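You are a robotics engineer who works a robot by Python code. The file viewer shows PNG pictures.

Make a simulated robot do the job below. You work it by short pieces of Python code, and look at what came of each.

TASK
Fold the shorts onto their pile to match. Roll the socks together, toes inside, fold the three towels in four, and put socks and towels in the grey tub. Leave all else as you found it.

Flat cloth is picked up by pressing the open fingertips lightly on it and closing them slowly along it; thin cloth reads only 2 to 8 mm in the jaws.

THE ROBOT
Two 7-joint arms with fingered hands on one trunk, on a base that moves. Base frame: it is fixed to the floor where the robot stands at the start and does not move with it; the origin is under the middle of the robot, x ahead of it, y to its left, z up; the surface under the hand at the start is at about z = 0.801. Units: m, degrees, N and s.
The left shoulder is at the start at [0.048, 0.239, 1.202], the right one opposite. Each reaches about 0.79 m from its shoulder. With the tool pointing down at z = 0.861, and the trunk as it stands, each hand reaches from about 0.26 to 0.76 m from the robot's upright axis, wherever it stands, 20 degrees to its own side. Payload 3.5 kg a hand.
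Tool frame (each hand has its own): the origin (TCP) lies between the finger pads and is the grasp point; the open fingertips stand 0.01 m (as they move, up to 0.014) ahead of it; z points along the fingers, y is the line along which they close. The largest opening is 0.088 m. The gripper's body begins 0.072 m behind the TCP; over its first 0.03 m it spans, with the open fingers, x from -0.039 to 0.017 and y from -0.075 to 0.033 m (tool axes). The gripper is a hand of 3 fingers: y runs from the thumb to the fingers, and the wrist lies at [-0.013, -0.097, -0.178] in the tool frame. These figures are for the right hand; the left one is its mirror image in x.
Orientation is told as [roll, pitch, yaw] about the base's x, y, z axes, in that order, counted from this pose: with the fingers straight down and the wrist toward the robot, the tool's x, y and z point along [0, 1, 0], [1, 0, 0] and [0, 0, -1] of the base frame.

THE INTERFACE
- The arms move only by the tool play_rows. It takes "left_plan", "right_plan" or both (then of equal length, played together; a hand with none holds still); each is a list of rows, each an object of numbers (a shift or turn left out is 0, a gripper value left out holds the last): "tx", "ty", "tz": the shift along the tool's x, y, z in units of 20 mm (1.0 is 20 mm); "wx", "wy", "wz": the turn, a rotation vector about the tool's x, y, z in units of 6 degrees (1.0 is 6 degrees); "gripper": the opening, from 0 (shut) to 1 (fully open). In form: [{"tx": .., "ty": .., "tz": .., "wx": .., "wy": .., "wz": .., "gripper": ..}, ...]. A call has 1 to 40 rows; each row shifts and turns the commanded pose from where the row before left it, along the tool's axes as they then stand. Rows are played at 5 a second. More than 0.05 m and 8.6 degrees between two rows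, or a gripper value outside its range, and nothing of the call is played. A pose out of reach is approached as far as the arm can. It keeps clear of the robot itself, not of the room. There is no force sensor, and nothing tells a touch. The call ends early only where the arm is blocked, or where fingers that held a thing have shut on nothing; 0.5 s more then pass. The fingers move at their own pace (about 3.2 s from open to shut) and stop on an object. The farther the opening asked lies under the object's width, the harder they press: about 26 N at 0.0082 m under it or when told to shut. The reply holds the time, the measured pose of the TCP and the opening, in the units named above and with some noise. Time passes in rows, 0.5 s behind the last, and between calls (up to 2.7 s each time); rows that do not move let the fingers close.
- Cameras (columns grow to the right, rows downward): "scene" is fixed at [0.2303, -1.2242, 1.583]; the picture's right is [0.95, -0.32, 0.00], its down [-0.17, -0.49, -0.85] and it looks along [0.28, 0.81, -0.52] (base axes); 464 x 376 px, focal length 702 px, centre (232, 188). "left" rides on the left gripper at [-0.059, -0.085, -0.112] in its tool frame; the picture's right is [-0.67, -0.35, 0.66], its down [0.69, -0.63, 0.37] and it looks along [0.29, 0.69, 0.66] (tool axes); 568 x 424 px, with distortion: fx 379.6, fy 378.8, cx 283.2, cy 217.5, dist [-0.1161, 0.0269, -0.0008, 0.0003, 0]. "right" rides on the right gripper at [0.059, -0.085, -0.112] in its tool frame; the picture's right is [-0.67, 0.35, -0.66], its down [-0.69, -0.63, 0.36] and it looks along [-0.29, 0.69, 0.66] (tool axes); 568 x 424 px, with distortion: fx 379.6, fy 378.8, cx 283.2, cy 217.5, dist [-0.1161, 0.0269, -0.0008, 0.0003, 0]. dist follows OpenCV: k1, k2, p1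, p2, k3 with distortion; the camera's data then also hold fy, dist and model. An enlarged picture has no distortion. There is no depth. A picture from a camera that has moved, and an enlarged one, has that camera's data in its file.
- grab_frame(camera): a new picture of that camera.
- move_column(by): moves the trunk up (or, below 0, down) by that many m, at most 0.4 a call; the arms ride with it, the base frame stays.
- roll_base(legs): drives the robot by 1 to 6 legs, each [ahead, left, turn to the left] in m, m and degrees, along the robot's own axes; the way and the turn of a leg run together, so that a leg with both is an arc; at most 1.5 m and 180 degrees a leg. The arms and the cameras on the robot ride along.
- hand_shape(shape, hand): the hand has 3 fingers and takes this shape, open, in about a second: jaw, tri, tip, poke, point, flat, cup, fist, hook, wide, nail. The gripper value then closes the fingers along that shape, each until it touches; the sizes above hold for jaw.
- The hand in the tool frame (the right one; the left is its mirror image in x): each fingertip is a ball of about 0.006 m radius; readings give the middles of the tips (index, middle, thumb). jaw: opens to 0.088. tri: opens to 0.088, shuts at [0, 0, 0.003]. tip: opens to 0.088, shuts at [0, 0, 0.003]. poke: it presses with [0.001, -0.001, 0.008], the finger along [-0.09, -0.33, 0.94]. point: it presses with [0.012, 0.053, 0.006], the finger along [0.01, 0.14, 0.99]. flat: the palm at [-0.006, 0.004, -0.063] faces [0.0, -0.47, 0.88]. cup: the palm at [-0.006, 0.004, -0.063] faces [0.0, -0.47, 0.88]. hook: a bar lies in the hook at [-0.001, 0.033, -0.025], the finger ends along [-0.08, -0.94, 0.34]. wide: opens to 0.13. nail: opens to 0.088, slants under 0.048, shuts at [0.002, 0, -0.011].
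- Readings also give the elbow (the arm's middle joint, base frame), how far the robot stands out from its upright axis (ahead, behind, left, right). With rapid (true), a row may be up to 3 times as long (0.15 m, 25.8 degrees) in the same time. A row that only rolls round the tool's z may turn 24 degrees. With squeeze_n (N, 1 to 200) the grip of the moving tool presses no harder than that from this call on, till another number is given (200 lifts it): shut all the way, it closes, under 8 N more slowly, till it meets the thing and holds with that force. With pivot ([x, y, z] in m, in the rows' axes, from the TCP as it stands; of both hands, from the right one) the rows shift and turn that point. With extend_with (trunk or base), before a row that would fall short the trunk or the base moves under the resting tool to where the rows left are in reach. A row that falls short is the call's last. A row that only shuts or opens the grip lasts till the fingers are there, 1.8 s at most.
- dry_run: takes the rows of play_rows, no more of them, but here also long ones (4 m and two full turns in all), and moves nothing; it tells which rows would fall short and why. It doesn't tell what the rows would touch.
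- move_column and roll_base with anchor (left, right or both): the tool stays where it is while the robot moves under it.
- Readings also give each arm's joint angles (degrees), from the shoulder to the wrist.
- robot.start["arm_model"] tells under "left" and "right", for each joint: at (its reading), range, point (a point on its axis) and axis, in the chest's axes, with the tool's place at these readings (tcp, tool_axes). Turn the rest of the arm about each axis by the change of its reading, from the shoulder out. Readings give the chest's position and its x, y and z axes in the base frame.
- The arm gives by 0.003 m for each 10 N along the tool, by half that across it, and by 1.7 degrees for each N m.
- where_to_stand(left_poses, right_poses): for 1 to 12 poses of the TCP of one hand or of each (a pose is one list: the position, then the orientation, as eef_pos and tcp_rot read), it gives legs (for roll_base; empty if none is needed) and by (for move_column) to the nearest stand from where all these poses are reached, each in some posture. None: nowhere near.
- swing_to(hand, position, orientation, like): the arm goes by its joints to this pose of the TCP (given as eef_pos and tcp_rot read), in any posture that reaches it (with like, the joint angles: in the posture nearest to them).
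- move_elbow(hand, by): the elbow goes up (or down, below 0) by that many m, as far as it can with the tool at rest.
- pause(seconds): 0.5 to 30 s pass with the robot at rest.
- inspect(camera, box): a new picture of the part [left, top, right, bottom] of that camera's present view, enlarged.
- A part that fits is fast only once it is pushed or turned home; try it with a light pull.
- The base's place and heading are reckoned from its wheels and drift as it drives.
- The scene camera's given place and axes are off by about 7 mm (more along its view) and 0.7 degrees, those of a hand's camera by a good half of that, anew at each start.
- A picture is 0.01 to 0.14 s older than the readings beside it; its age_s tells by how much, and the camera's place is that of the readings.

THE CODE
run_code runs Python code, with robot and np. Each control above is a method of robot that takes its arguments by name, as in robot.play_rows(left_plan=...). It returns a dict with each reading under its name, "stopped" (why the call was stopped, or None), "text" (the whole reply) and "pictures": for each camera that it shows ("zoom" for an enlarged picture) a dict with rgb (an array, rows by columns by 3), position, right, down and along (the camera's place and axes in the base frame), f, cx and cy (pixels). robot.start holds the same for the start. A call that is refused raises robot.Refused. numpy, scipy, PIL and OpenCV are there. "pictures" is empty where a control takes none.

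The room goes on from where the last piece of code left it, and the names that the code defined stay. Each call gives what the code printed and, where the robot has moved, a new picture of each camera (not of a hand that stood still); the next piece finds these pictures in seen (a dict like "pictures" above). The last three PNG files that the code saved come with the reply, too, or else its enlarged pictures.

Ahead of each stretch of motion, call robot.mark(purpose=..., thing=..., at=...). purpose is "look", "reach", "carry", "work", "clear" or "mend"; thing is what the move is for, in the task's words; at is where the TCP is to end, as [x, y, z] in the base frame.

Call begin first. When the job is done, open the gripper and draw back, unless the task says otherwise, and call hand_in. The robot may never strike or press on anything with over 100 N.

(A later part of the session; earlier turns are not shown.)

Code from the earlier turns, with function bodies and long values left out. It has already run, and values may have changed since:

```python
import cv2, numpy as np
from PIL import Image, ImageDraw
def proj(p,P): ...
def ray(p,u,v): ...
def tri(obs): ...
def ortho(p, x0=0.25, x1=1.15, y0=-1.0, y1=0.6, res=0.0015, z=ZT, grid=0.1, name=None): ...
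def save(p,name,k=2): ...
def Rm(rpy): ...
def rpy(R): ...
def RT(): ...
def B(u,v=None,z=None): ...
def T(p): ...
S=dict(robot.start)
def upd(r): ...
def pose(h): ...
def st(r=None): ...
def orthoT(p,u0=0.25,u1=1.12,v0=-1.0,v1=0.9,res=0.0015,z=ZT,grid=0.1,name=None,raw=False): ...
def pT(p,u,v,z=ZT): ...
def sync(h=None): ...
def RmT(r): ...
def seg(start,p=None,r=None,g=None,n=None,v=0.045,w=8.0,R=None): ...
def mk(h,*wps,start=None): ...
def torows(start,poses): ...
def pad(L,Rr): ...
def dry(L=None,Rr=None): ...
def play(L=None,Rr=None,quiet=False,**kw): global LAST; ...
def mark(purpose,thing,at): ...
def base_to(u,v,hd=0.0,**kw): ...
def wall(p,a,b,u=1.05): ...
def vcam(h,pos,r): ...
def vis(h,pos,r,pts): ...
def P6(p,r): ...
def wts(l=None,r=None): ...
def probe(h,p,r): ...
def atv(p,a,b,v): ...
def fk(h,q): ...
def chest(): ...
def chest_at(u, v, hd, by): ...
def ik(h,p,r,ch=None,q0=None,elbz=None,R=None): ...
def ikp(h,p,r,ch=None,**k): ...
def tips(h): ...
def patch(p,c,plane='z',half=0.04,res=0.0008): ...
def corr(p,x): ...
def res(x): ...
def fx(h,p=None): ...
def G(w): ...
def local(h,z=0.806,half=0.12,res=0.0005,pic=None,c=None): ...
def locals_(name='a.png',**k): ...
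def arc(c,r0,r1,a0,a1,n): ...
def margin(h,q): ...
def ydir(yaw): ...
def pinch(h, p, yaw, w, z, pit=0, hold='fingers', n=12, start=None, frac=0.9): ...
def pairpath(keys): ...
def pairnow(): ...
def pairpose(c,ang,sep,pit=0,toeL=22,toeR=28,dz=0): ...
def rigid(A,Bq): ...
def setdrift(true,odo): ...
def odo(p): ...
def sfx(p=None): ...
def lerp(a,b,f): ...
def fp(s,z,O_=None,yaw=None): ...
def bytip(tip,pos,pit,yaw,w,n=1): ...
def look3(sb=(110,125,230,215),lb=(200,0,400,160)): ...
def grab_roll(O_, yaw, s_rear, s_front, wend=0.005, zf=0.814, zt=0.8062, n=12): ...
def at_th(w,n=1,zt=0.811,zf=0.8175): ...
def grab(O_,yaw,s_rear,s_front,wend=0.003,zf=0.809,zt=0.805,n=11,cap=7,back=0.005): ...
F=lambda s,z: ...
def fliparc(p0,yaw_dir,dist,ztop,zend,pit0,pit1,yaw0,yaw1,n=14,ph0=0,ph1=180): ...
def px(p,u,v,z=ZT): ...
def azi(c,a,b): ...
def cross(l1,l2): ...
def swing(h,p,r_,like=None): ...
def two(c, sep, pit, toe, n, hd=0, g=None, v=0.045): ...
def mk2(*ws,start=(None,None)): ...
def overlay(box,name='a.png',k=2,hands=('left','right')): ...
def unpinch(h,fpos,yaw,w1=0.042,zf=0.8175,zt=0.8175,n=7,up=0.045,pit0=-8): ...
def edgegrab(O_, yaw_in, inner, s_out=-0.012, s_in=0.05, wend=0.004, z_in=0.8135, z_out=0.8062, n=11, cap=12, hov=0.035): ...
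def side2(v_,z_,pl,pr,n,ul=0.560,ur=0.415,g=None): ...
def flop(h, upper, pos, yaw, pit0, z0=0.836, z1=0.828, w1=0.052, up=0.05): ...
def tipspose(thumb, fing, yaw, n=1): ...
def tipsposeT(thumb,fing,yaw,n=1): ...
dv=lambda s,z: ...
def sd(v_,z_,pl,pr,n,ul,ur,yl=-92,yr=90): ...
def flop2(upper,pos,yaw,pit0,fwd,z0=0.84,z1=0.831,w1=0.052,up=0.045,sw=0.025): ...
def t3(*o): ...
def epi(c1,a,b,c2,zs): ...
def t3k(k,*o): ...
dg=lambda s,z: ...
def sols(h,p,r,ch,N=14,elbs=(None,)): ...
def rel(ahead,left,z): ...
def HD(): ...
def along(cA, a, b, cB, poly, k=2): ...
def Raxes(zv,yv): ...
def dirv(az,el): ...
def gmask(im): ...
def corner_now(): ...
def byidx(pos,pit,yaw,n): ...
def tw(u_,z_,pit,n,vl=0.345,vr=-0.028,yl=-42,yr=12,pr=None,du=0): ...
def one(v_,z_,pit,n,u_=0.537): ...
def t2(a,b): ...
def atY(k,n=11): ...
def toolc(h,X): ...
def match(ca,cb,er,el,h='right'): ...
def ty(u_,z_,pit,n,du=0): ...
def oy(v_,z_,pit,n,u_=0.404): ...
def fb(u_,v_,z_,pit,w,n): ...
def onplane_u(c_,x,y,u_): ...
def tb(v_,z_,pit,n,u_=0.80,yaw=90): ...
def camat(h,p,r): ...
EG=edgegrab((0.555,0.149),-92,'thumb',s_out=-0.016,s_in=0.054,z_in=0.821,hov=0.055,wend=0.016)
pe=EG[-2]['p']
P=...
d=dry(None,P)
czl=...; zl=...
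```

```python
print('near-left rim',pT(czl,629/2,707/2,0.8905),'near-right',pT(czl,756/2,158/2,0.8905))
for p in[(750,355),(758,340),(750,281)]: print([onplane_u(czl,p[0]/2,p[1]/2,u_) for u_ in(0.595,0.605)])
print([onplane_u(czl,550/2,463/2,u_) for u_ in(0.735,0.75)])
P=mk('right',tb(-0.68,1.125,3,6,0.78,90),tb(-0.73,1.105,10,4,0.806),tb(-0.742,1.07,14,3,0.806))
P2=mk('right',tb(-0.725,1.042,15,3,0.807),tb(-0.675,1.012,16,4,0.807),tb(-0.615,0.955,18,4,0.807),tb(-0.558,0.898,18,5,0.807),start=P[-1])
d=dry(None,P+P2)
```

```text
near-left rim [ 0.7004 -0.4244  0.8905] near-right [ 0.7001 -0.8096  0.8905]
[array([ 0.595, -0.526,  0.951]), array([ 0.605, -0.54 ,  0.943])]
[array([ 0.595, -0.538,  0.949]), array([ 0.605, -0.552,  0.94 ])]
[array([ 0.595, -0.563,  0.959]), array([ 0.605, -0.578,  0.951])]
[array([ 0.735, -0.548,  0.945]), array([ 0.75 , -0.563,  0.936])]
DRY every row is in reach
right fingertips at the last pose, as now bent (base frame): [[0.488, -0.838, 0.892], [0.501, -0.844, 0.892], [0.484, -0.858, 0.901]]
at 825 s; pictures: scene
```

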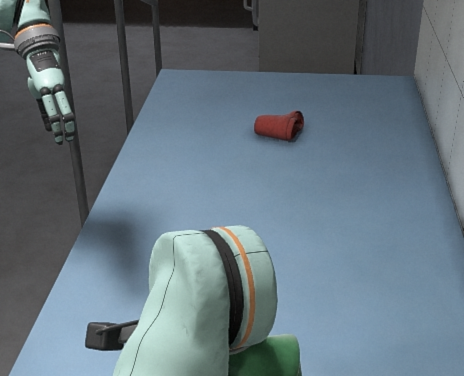

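```python
P2=mk('right',tb(-0.735,1.03,15,4,0.807),tb(-0.69,1.002,16,3,0.807),tb(-0.625,0.948,18,4,0.807),tb(-0.558,0.895,18,5,0.807),start=P[-1])
d=dry(None,P+P2)
if 'every row' in d['text']:
    mark('carry','green towel',(0.807,-0.558,0.895));play(None,P+P2);st()
    zl=robot.inspect(camera='left',box=[190,40,370,210])['pictures']['zoom'];save(zl,'l.png',2)
    pr_=robot.grab_frame(camera='right')['pictures']['right'];save(pr_,'r.png',2)
```

```text
DRY every row is in reach
right fingertips at the last pose, as now bent (base frame): [[0.488, -0.838, 0.889], [0.502, -0.844, 0.889], [0.484, -0.858, 0.898]]
right err mm [-0.1  0.5  0.5] deg 0.2 w 0.0125
left T [ 0.3774 -0.1189  1.1204] rpyT [  0.1  -7.9 -53.8] w 0.0502 j [60.8, 69.8, -14.9, 97.4, 153.9, -110.8, -1.9] elbT [ 0.08 -0.02  1.12]
right T [ 0.8069 -0.5575  0.8955] rpyT [ 0.1 17.8 90. ] w 0.0125 j [64.4, 42.6, -18.7, 50.1, 100.4, -111.9, -18.4] elbT [ 0.57 -0.73  1.05]
base T [ 0.099 -0.561] 29.8 trunk [-0.217, 0.237] chestT [ 0.114 -0.555  1.143] out [0.66, 0.26, 0.56, 0.46] t 831.7
at 832 s; pictures: scene, right, l.png, r.png
```

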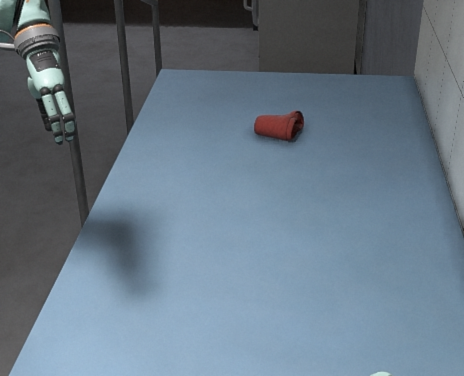

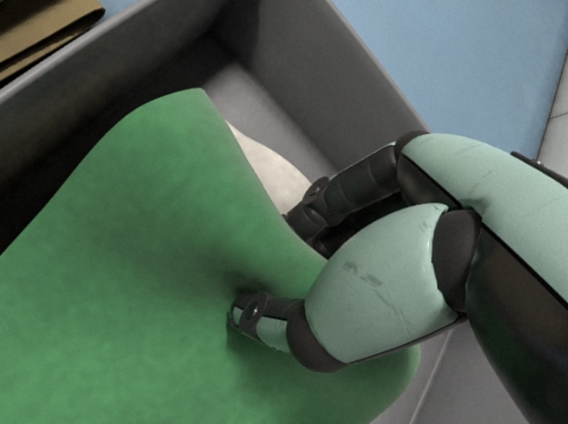

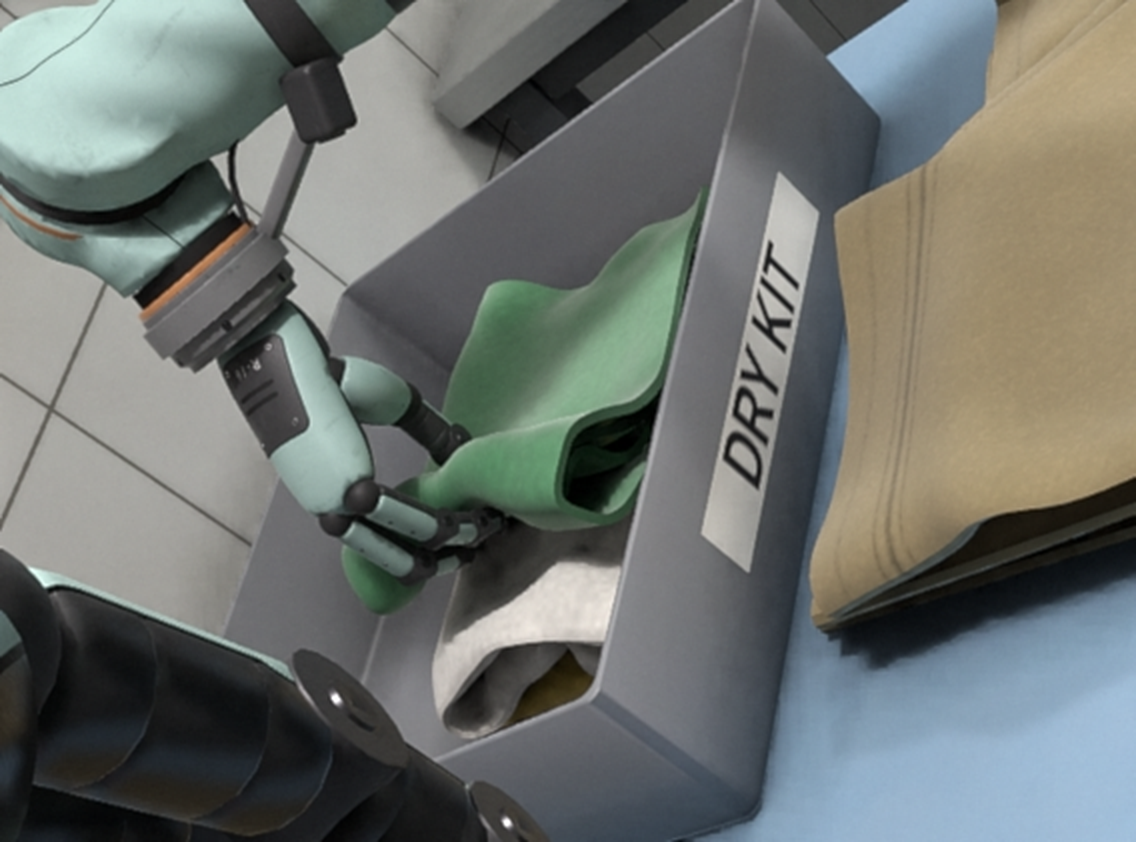

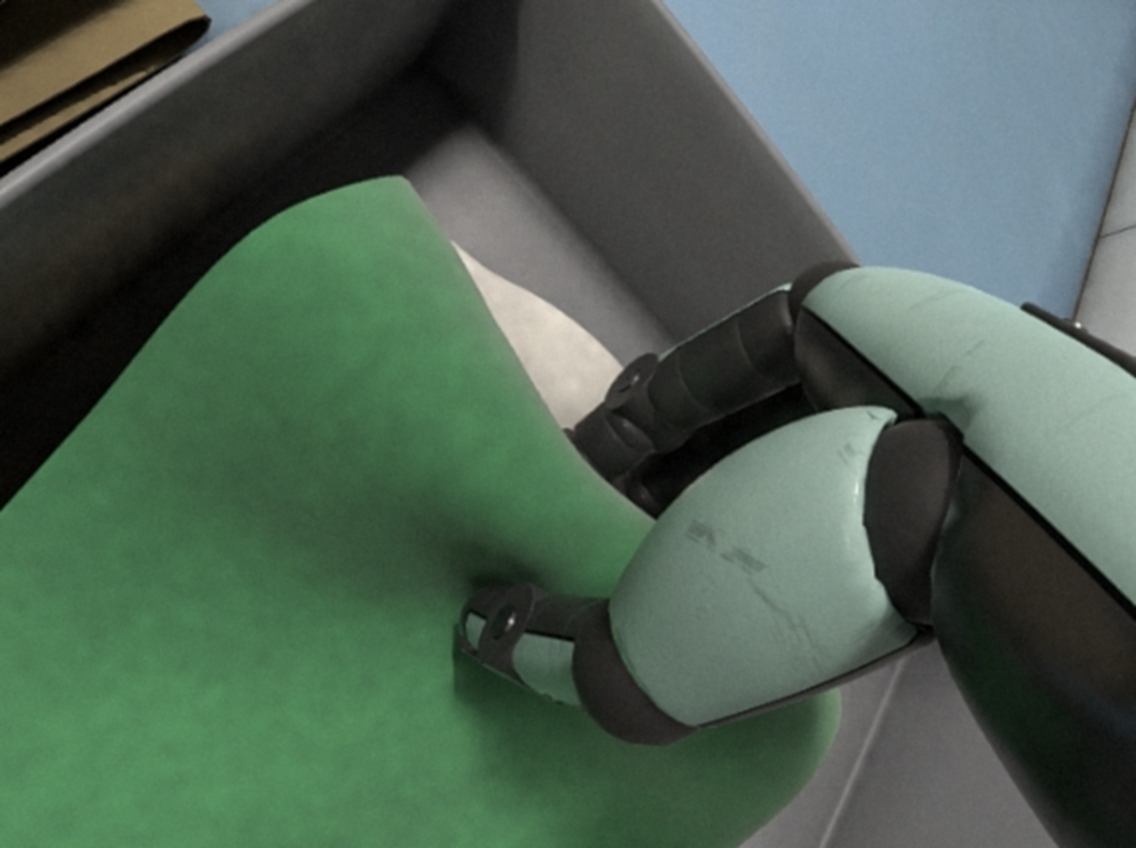

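```python
FR=[bytip('thumb',(0.807,-0.564,0.884),18,90,0.013,3),
    bytip('thumb',(0.807,-0.564,0.883),13,90,0.024,2),bytip('thumb',(0.807,-0.562,0.883),6,90,0.040,3),bytip('thumb',(0.807,-0.558,0.883),2,90,0.056,3),bytip('thumb',(0.807,-0.554,0.885),0,90,0.058,2),bytip('thumb',(0.807,-0.554,0.945),0,90,0.058,3)]
FR[0]['g']=G(0.008)
P=mk('right',*FR,dict(p=(0.785,-0.58,1.015),r=(0,8,75),n=3),dict(p=(0.765,-0.65,1.075),r=(0,14,55),n=4))
d=dry(None,P)
if 'every row' in d['text']:
    mark('clear','green towel',(0.765,-0.65,1.075));play(None,P);st()
    zl=robot.inspect(camera='left',box=[190,40,370,210])['pictures']['zoom'];save(zl,'l.png',2)
    pr_=robot.grab_frame(camera='right')['pictures']['right'];save(pr_,'r.png',2)
    Image.fromarray(orthoT(fx('right',pr_),0.68,1.04,-0.84,-0.40,res=0.0005,z=0.865,grid=0.05)).save('b.png')
```

```text
DRY every row is in reach
right fingertips at the last pose, as now bent (base frame): [[0.416, -0.905, 1.07], [0.425, -0.918, 1.071], [0.4, -0.92, 1.076]]
right err mm [-0.6  0.6  0.2] deg 0.2 w 0.0578
left T [ 0.3773 -0.1188  1.1202] rpyT [  0.1  -7.9 -53.8] w 0.0502 j [61.0, 69.9, -14.9, 97.4, 154.0, -110.9, -1.8] elbT [ 0.08 -0.02  1.12]
right T [ 0.7644 -0.6494  1.0752] rpyT [-0.1 13.9 54.8] w 0.0578 j [61.9, 72.2, -18.0, 82.0, 123.3, -120.8, 34.8] elbT [ 0.55 -0.86  1.13]
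base T [ 0.099 -0.561] 29.8 trunk [-0.217, 0.237] chestT [ 0.114 -0.555  1.142] out [0.6, 0.26, 0.56, 0.56] t 836.9
at 837 s; pictures: scene, right, l.png, r.png, b.png
```

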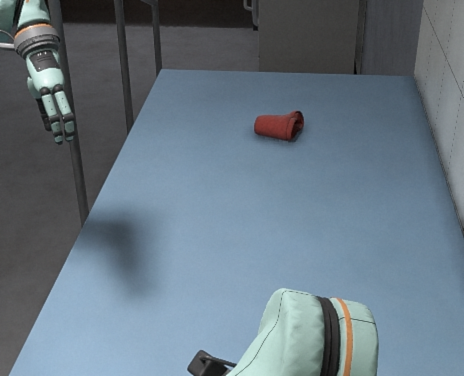

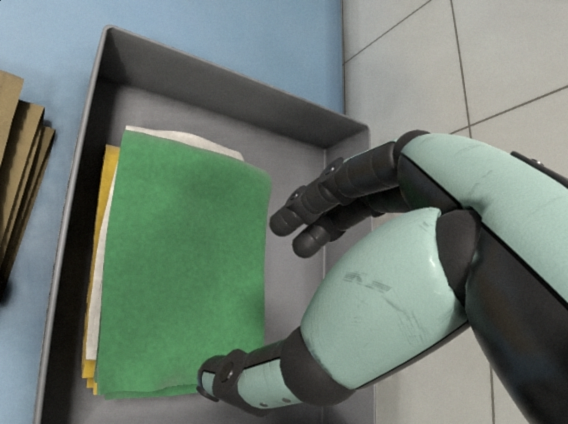

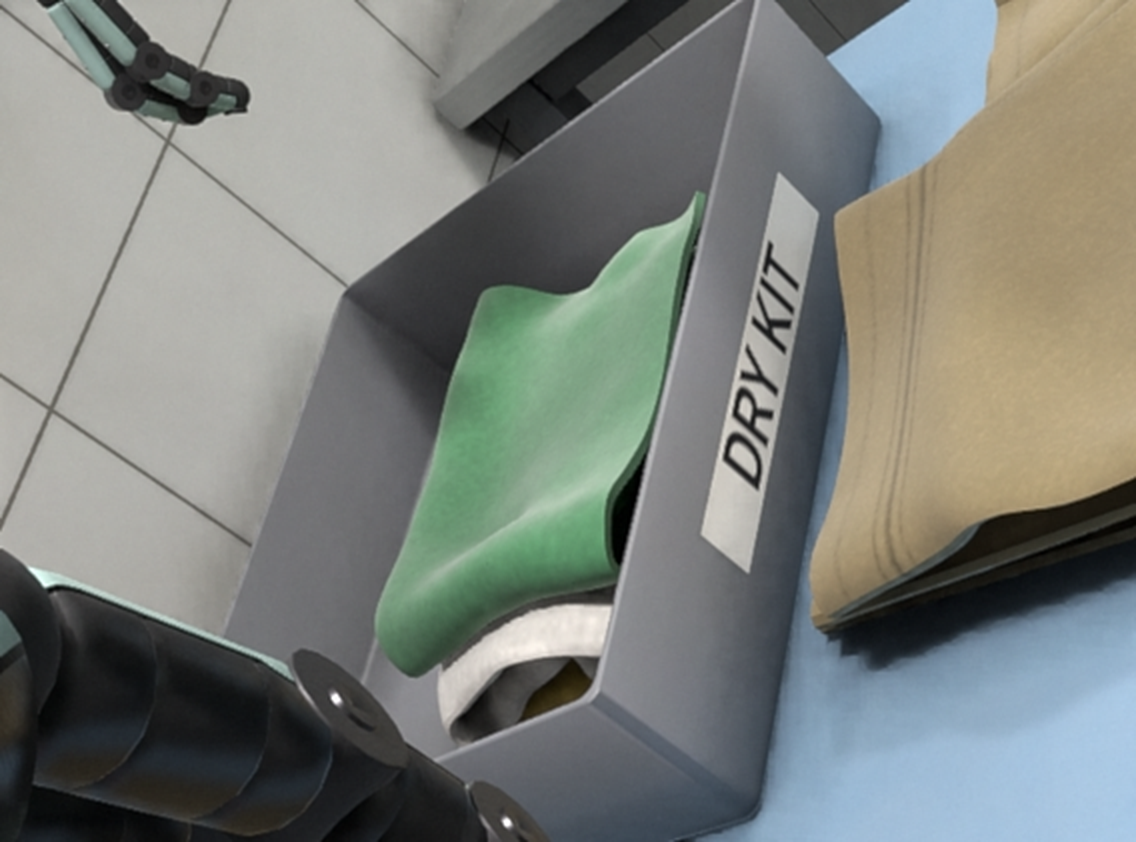

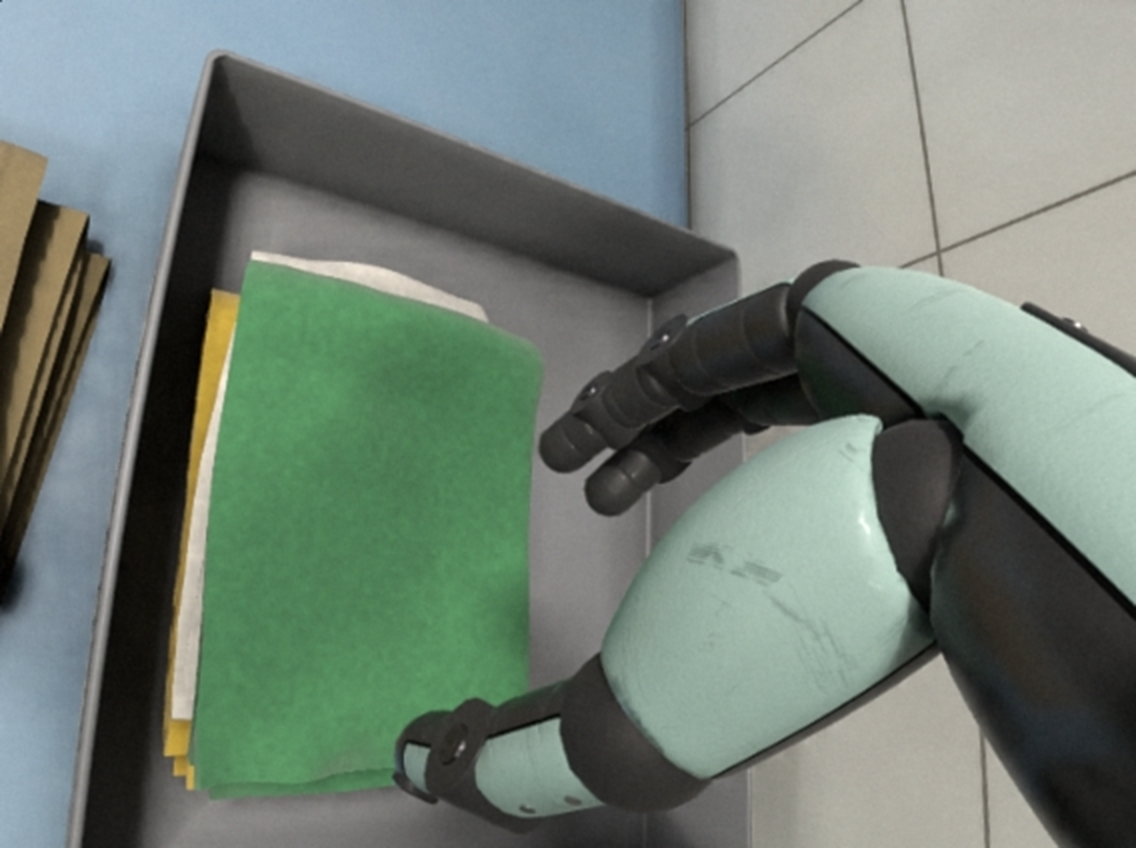

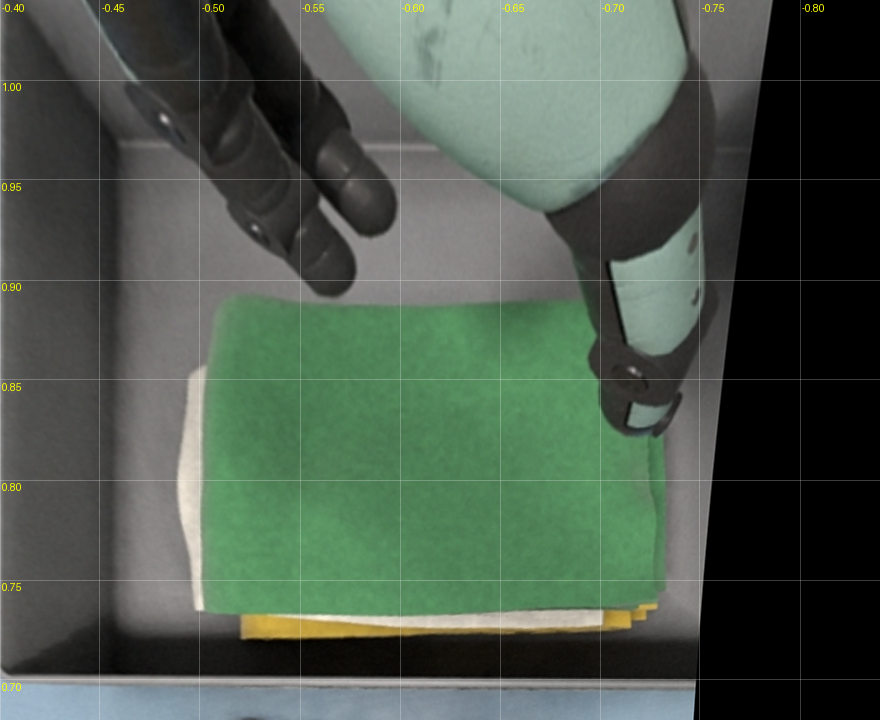

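```python
poses=[((0.945,-0.54,0.99),-15),((0.945,-0.55,0.90),-10),((0.945,-0.625,0.838),-10),((0.945,-0.655,0.835),-3)]
for bu,bv,hd,by,ro,yw in[(0.10,-0.56,30,-0.06,-20,80),(0.10,-0.52,35,-0.14,-15,80),(0.10,-0.52,35,-0.14,-20,80),(0.10,-0.50,40,-0.17,-15,82),(0.10,-0.50,40,-0.17,-20,82),(0.10,-0.50,40,-0.14,-25,82)]:
    ch=chest_at(bu,bv,hd,by);print('--',bu,bv,hd,by,ro,yw)
    q=np.array([56,40,-10,40,100,-110,-10.])
    for p,pit in poses: q=ikp('right',p,(ro,pit,yw),ch,q0=q)
c=overlay([245,98,315,152],'a.png',2.2)
```

```text
-- 0.1 -0.56 30 -0.06 -20 80
right (0.945, -0.54, 0.99) (-20, -15, 80) err 0.0 0.0 q [ 77.  45.  -3.  26.  94. -76. -57.] elbow [ 0.591 -0.712  1.102]
right (0.945, -0.55, 0.9) (-20, -10, 80) err 2.4 0.6 q [ 78.  42. -23.  11. 110. -65. -74.] elbow [ 0.588 -0.692  1.096]
right (0.945, -0.625, 0.838) (-20, -10, 80) err 8.1 2.0 q [ 71.  49. -58.  11. 154. -61. -88.] elbow [ 0.583 -0.73   1.063]
right (0.945, -0.655, 0.835) (-20, -3, 80) err 8.6 2.1 q [ 72.  51. -73.  11. 160. -61. -86.] elbow [ 0.584 -0.736  1.069]
-- 0.1 -0.52 35 -0.14 -15 80
right (0.945, -0.54, 0.99) (-15, -15, 80) err 0.0 0.0 q [  74.   61.    9.   46.  105. -102.  -32.] elbow [ 0.629 -0.699  1.012]
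right (0.945, -0.55, 0.9) (-15, -10, 80) err 0.0 0.0 q [ 64.  58.  10.  48. 101. -96. -39.] elbow [ 0.619 -0.707  0.968]
right (0.945, -0.625, 0.838) (-15, -10, 80) err 0.0 0.0 q [ 55.  60.  17.  42. 104. -95. -52.] elbow [ 0.606 -0.736  0.95 ]
right (0.945, -0.655, 0.835) (-15, -3, 80) err 0.0 0.0 q [ 57.  62.  14.  38. 101. -98. -53.] elbow [ 0.609 -0.739  0.965]
-- 0.1 -0.52 35 -0.14 -20 80
right (0.945, -0.54, 0.99) (-20, -15, 80) err 0.0 0.0 q [ 68.  61.  12.  54. 101. -98. -32.] elbow [ 0.624 -0.708  0.993]
right (0.945, -0.55, 0.9) (-20, -10, 80) err 0.0 0.0 q [ 59.  57.  13.  56.  97. -92. -39.] elbow [ 0.612 -0.716  0.95 ]
right (0.945, -0.625, 0.838) (-20, -10, 80) err 0.0 0.0 q [ 50.  58.  20.  51. 100. -91. -52.] elbow [ 0.594 -0.746  0.929]
right (0.945, -0.655, 0.835) (-20, -3, 80) err 0.0 0.0 q [ 51.  61.  18.  48.  99. -94. -52.] elbow [ 0.597 -0.752  0.942]
-- 0.1 -0.5 40 -0.17 -15 82
right (0.945, -0.54, 0.99) (-15, -15, 82) err 0.0 0.0 q [  69.   72.   17.   48.  114. -112.  -28.] elbow [ 0.643 -0.679  0.991]
right (0.945, -0.55, 0.9) (-15, -10, 82) err 0.0 0.0 q [  56.   67.   21.   53.  109. -106.  -34.] elbow [ 0.632 -0.692  0.94 ]
right (0.945, -0.625, 0.838) (-15, -10, 82) err 0.0 0.0 q [  47.   67.   30.   46.  111. -106.  -48.] elbow [ 0.617 -0.719  0.923]
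right (0.945, -0.655, 0.835) (-15, -3, 82) err 0.0 0.0 q [  48.   70.   27.   42.  109. -108.  -49.] elbow [ 0.619 -0.722  0.938]
-- 0.1 -0.5 40 -0.17 -20 82
right (0.945, -0.54, 0.99) (-20, -15, 82) err 0.0 0.0 q [  63.   71.   22.   56.  110. -108.  -29.] elbow [ 0.639 -0.688  0.972]
right (0.945, -0.55, 0.9) (-20, -10, 82) err 0.0 0.0 q [  52.   65.   26.   61.  105. -103.  -35.] elbow [ 0.625 -0.698  0.922]
right (0.945, -0.625, 0.838) (-20, -10, 82) err 0.0 0.0 q [  42.   64.   35.   54.  106. -103.  -48.] elbow [ 0.607 -0.725  0.901]
right (0.945, -0.655, 0.835) (-20, -3, 82) err 0.0 0.0 q [  42.   67.   33.   51.  105. -105.  -50.] elbow [ 0.609 -0.731  0.915]
-- 0.1 -0.5 40 -0.14 -25 82
right (0.945, -0.54, 0.99) (-25, -15, 82) err 0.0 0.0 q [  55.   65.   25.   62.  103. -100.  -35.] elbow [ 0.622 -0.696  0.972]
right (0.945, -0.55, 0.9) (-25, -10, 82) err 0.0 0.0 q [ 46.  59.  27.  64.  97. -95. -42.] elbow [ 0.606 -0.702  0.928]
right (0.945, -0.625, 0.838) (-25, -10, 82) err 0.0 0.0 q [ 38.  58.  36.  56. 100. -94. -56.] elbow [ 0.588 -0.726  0.91 ]
right (0.945, -0.655, 0.835) (-25, -3, 82) err 0.0 0.0 q [ 38.  61.  34.  54.  98. -97. -57.] elbow [ 0.59  -0.735  0.923]
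at 837 s; pictures: a.png
```

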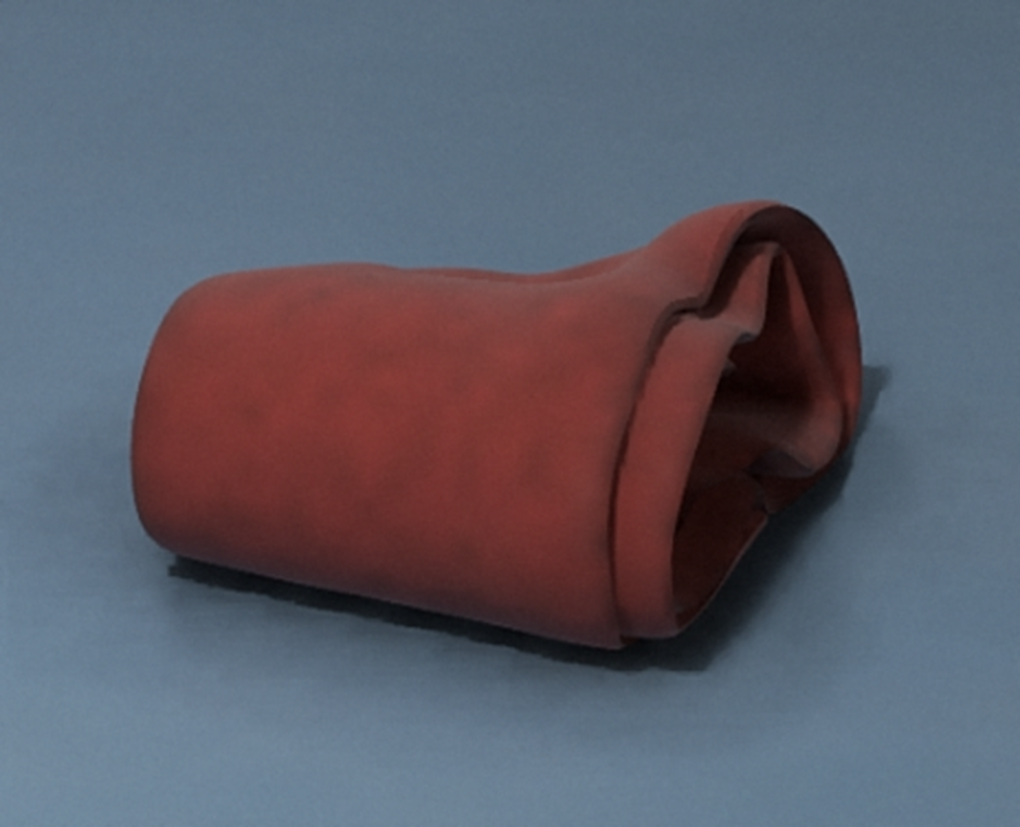

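```python
mark('reach','socks',(0.67,0.48,0.90))
r=base_to(0.075,0.24,32);st()
P=mk('right',dict(p=(0.70,0.34,1.0),r=(-8,3,68),n=6),dict(p=(0.668,0.475,0.905),r=(-15,-8,76),n=5))
d=dry(None,P+mk('right',dict(p=(0.675,0.50,0.815),r=(-15,-10,76),n=3),start=P[-1]))
if 'every row' in d['text']:
    play(None,P);st()
    pr_=robot.grab_frame(camera='right')['pictures']['right'];save(pr_,'r.png',2)
    zl=robot.inspect(camera='left',box=[220,130,380,290])['pictures']['zoom'];save(zl,'l.png',2)
    c=overlay([215,50,335,160],'a.png',2.2)
```

```text
left T [0.3441 0.6797 1.1199] rpyT [  0.1  -7.9 -52.1] w 0.0502 j [61.0, 69.9, -15.0, 97.4, 154.0, -111.0, -1.7] elbT [0.04 0.77 1.12]
right T [0.7474 0.1613 1.0752] rpyT [ 0.  13.9 56.6] w 0.0578 j [62.0, 72.1, -18.0, 81.9, 123.3, -120.8, 34.7] elbT [ 0.54 -0.06  1.13]
base T [0.08  0.228] 31.7 trunk [-0.217, 0.238] chestT [0.094 0.236 1.142] out [0.6, 0.26, 0.56, 0.56] t 841.4
DRY every row is in reach
right fingertips at the last pose, as now bent (base frame): [[0.843, 0.19, 0.816], [0.853, 0.18, 0.821], [0.802, 0.133, 0.806]]
right err mm [-0.6 -0.6 -0.2] deg 0.1 w 0.0578
left T [0.3439 0.6792 1.1203] rpyT [  0.1  -7.9 -52.1] w 0.0502 j [61.0, 69.9, -14.9, 97.4, 154.0, -110.9, -1.7] elbT [0.04 0.77 1.12]
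right T [0.6674 0.4744 0.9048] rpyT [-15.   -7.9  76. ] w 0.0578 j [55.4, 29.8, -30.2, 88.4, 59.8, -78.0, 18.1] elbT [0.52 0.11 0.98]
base T [0.08  0.228] 31.7 trunk [-0.217, 0.238] chestT [0.094 0.235 1.142] out [0.68, 0.26, 0.56, 0.41] t 844.2
at 844 s; pictures: scene, right, left, r.png, l.png, a.png
```

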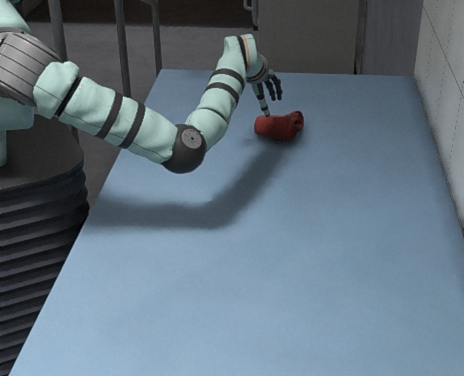

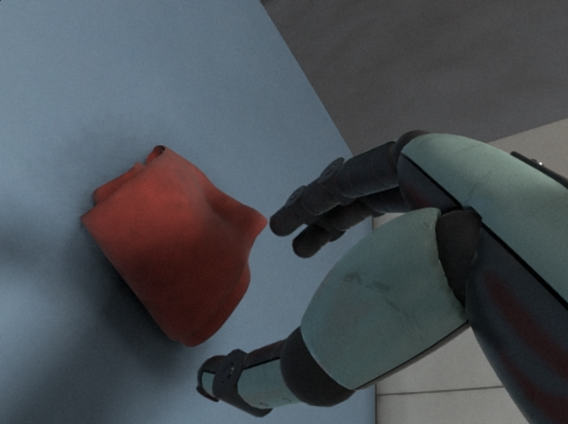

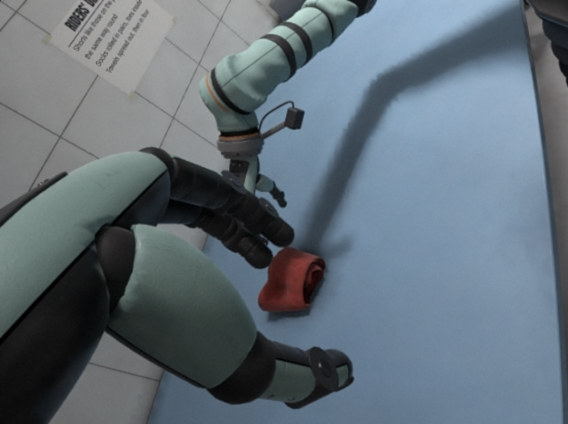

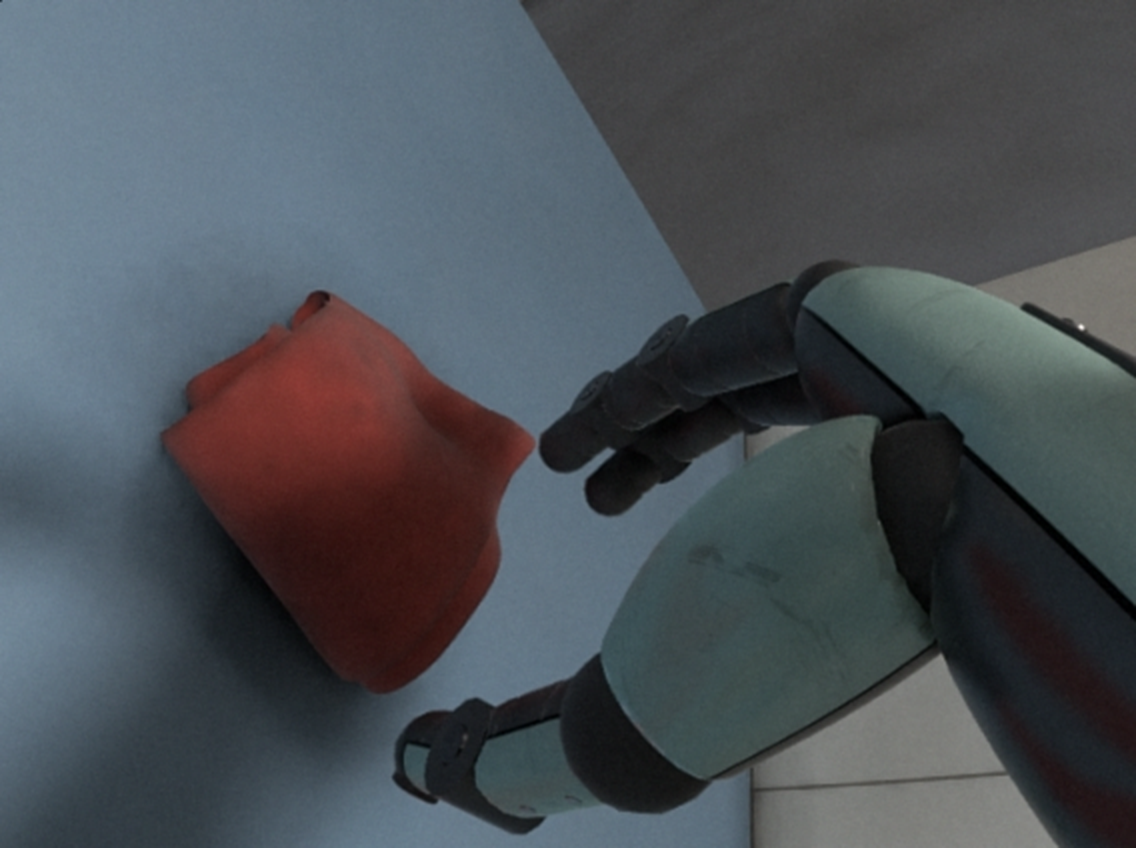

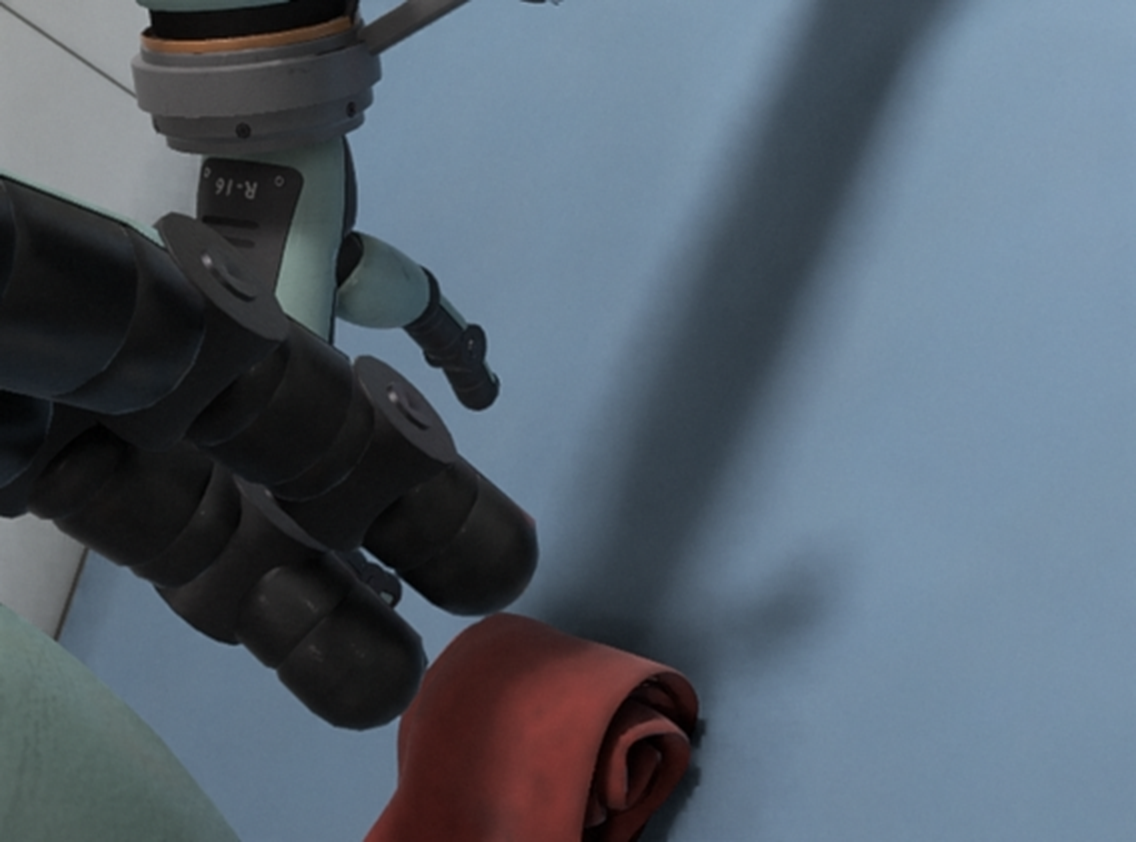

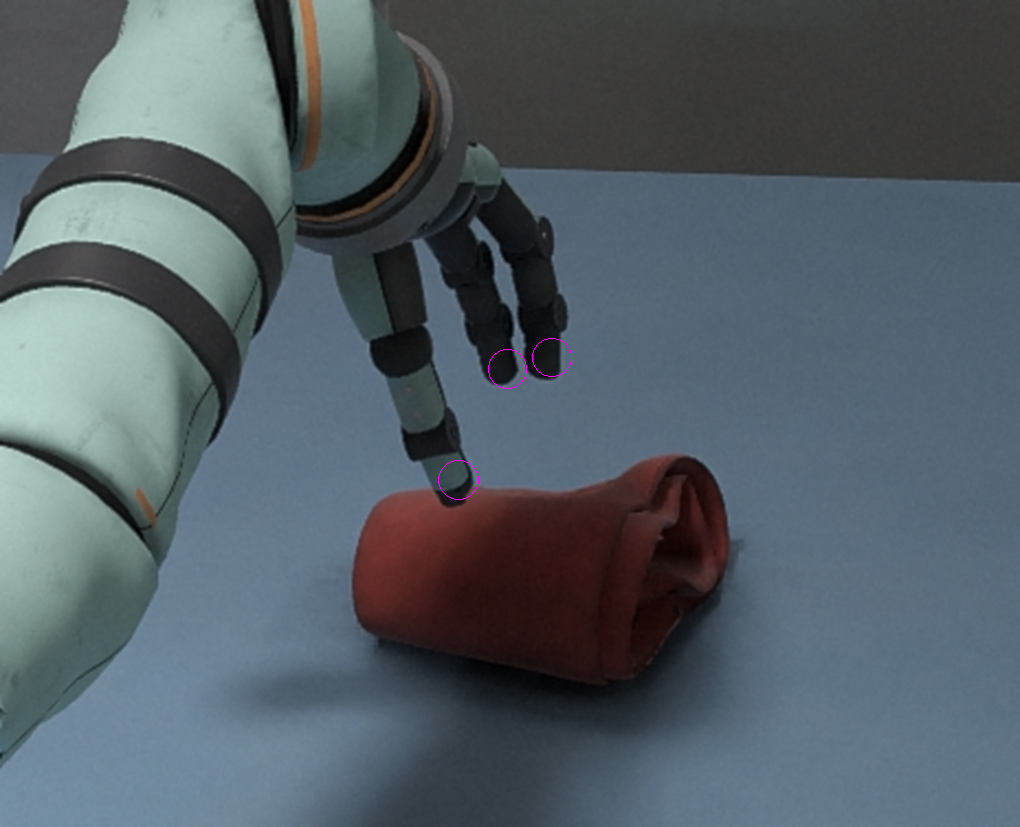

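```python
zl=robot.inspect(camera='left',box=[250,240,340,325])['pictures']['zoom'];save(zl,'l.png',2)
czl=fx('left',zl);cr_=fx('right',pr_)
Image.fromarray(np.hstack([local('right',z=0.81,half=0.09,pic=pr_,c=(0.68,0.53)),local('right',z=0.83,half=0.09,pic=pr_,c=(0.68,0.53))])).resize((1400,700)).save('c.png')
zr=robot.inspect(camera='right',box=[60,130,290,360])['pictures']['zoom'];save(zr,'r.png',2)
```

```text
at 844 s; pictures: l.png, c.png, r.png
```

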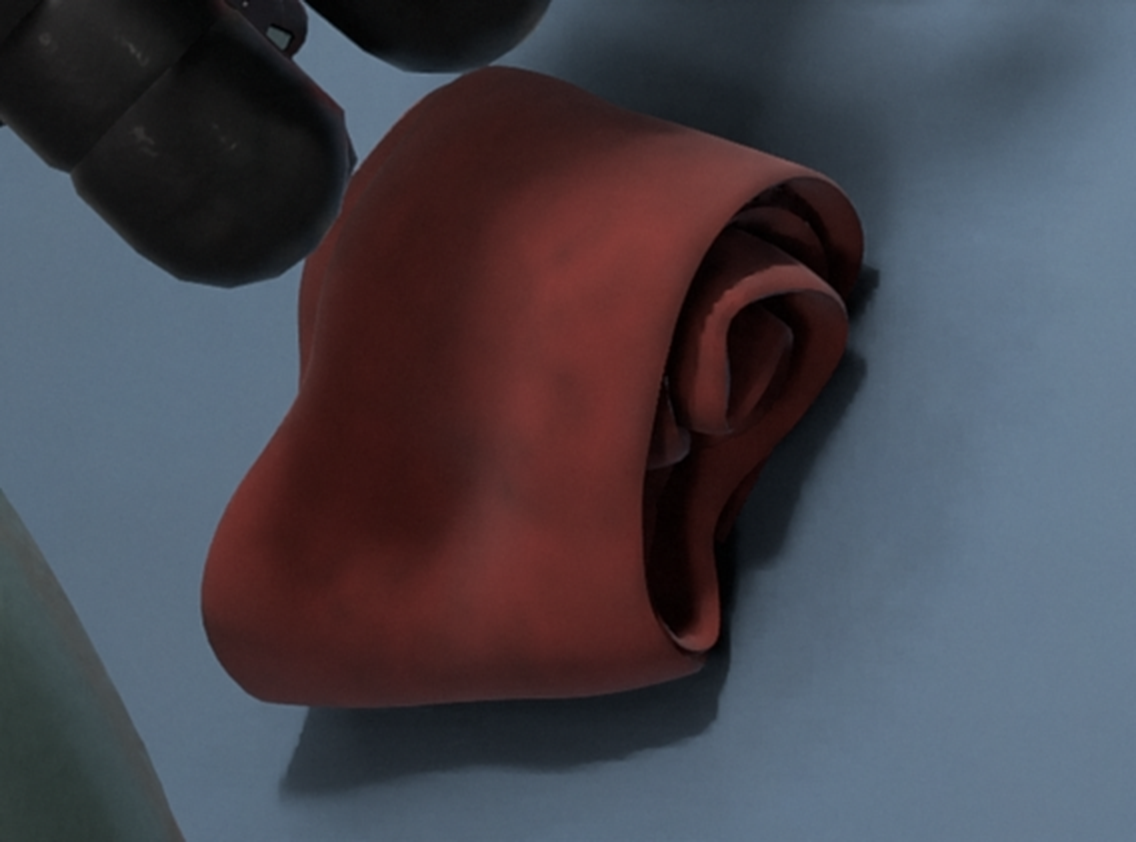

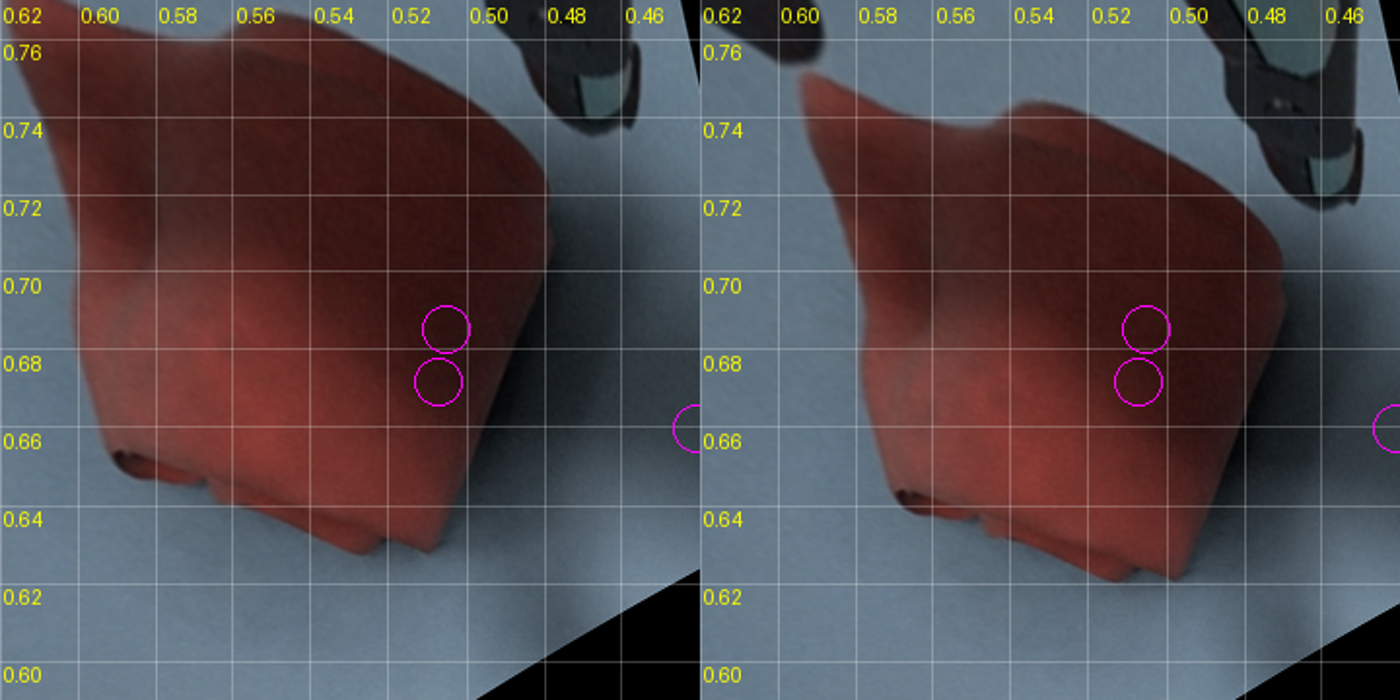

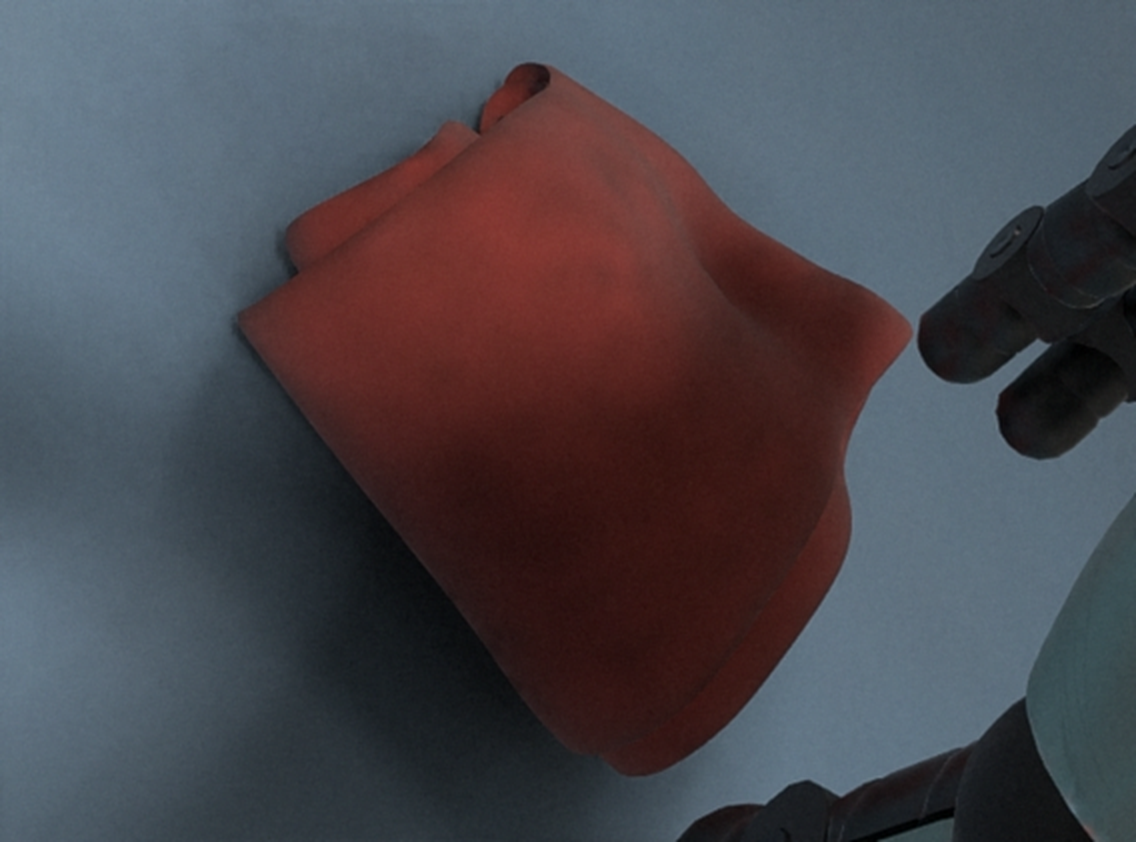

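```python
def bytipr(tip,pos,pit,yaw,w,n=1,ro=-15):
    R=Rm((ro,pit,yaw));s=-1 if tip=='thumb' else 1
    return dict(p=np.array(pos)-R@np.array([0,s*(w/2+0.006),0.003]),r=(ro,pit,yaw),g=G(w),n=n)
OS=(0.667,0.488);YS=73;sf,sr,zf,zt,wend=0.048,-0.019,0.820,0.8068,0.012
w0=sf-sr-0.012
def atS(w,dz=0,n=1):
    pit=-min(17,np.degrees(np.arcsin((zf-zt)/(w+0.012))));z2=zt+(w+0.012)*np.sin(np.radians(-pit))
    return bytipr('fingers',fp(sf-0.004*(1-w/w0),0.5*(zf+z2)+dz,OS,YS),pit,YS,w,n)
W=[atS(w0,0.04,3),atS(w0,0,5)]+[atS(w0+(wend-w0)*k/11) for k in range(1,12)]+[dict(g=G(0.004),n=2),dict(n=1)]
P=mk('right',*W)
d=dry(None,P)
if 'every row' in d['text']:
    mark('reach','socks',W[1]['p']);play(None,P);st()
    print([np.round(T(t),4) for t in tips('right')])
    zl=robot.inspect(camera='left',box=[240,215,350,325])['pictures']['zoom'];save(zl,'l.png',2)
    zr=robot.inspect(camera='right',box=[80,130,380,400])['pictures']['zoom'];save(zr,'r.png',2)
    c=overlay([230,75,325,155],'a.png',2.2)
```

```text
DRY every row is in reach
right fingertips at the last pose, as now bent (base frame): [[0.853, 0.205, 0.822], [0.863, 0.196, 0.826], [0.811, 0.152, 0.803]]
right err mm [-0.9 -0.3  6.1] deg 0.8 w 0.022
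left T [0.343  0.6791 1.1204] rpyT [  0.2  -8.  -52.1] w 0.0502 j [61.0, 69.8, -15.0, 97.3, 154.0, -111.0, -1.8] elbT [0.04 0.77 1.12]
right T [0.6749 0.519  0.8223] rpyT [-15.3 -17.7  73.3] w 0.022 j [50.6, 21.5, -33.5, 74.3, 39.4, -49.7, 11.9] elbT [0.48 0.13 0.94]
base T [0.08  0.228] 31.7 trunk [-0.217, 0.238] chestT [0.093 0.235 1.142] out [0.7, 0.26, 0.56, 0.37] t 848.7
[array([0.6771, 0.5368, 0.824 ]), array([0.6896, 0.5308, 0.8274]), array([0.6723, 0.5107, 0.8198])]
at 849 s; pictures: scene, right, l.png, r.png, a.png
```

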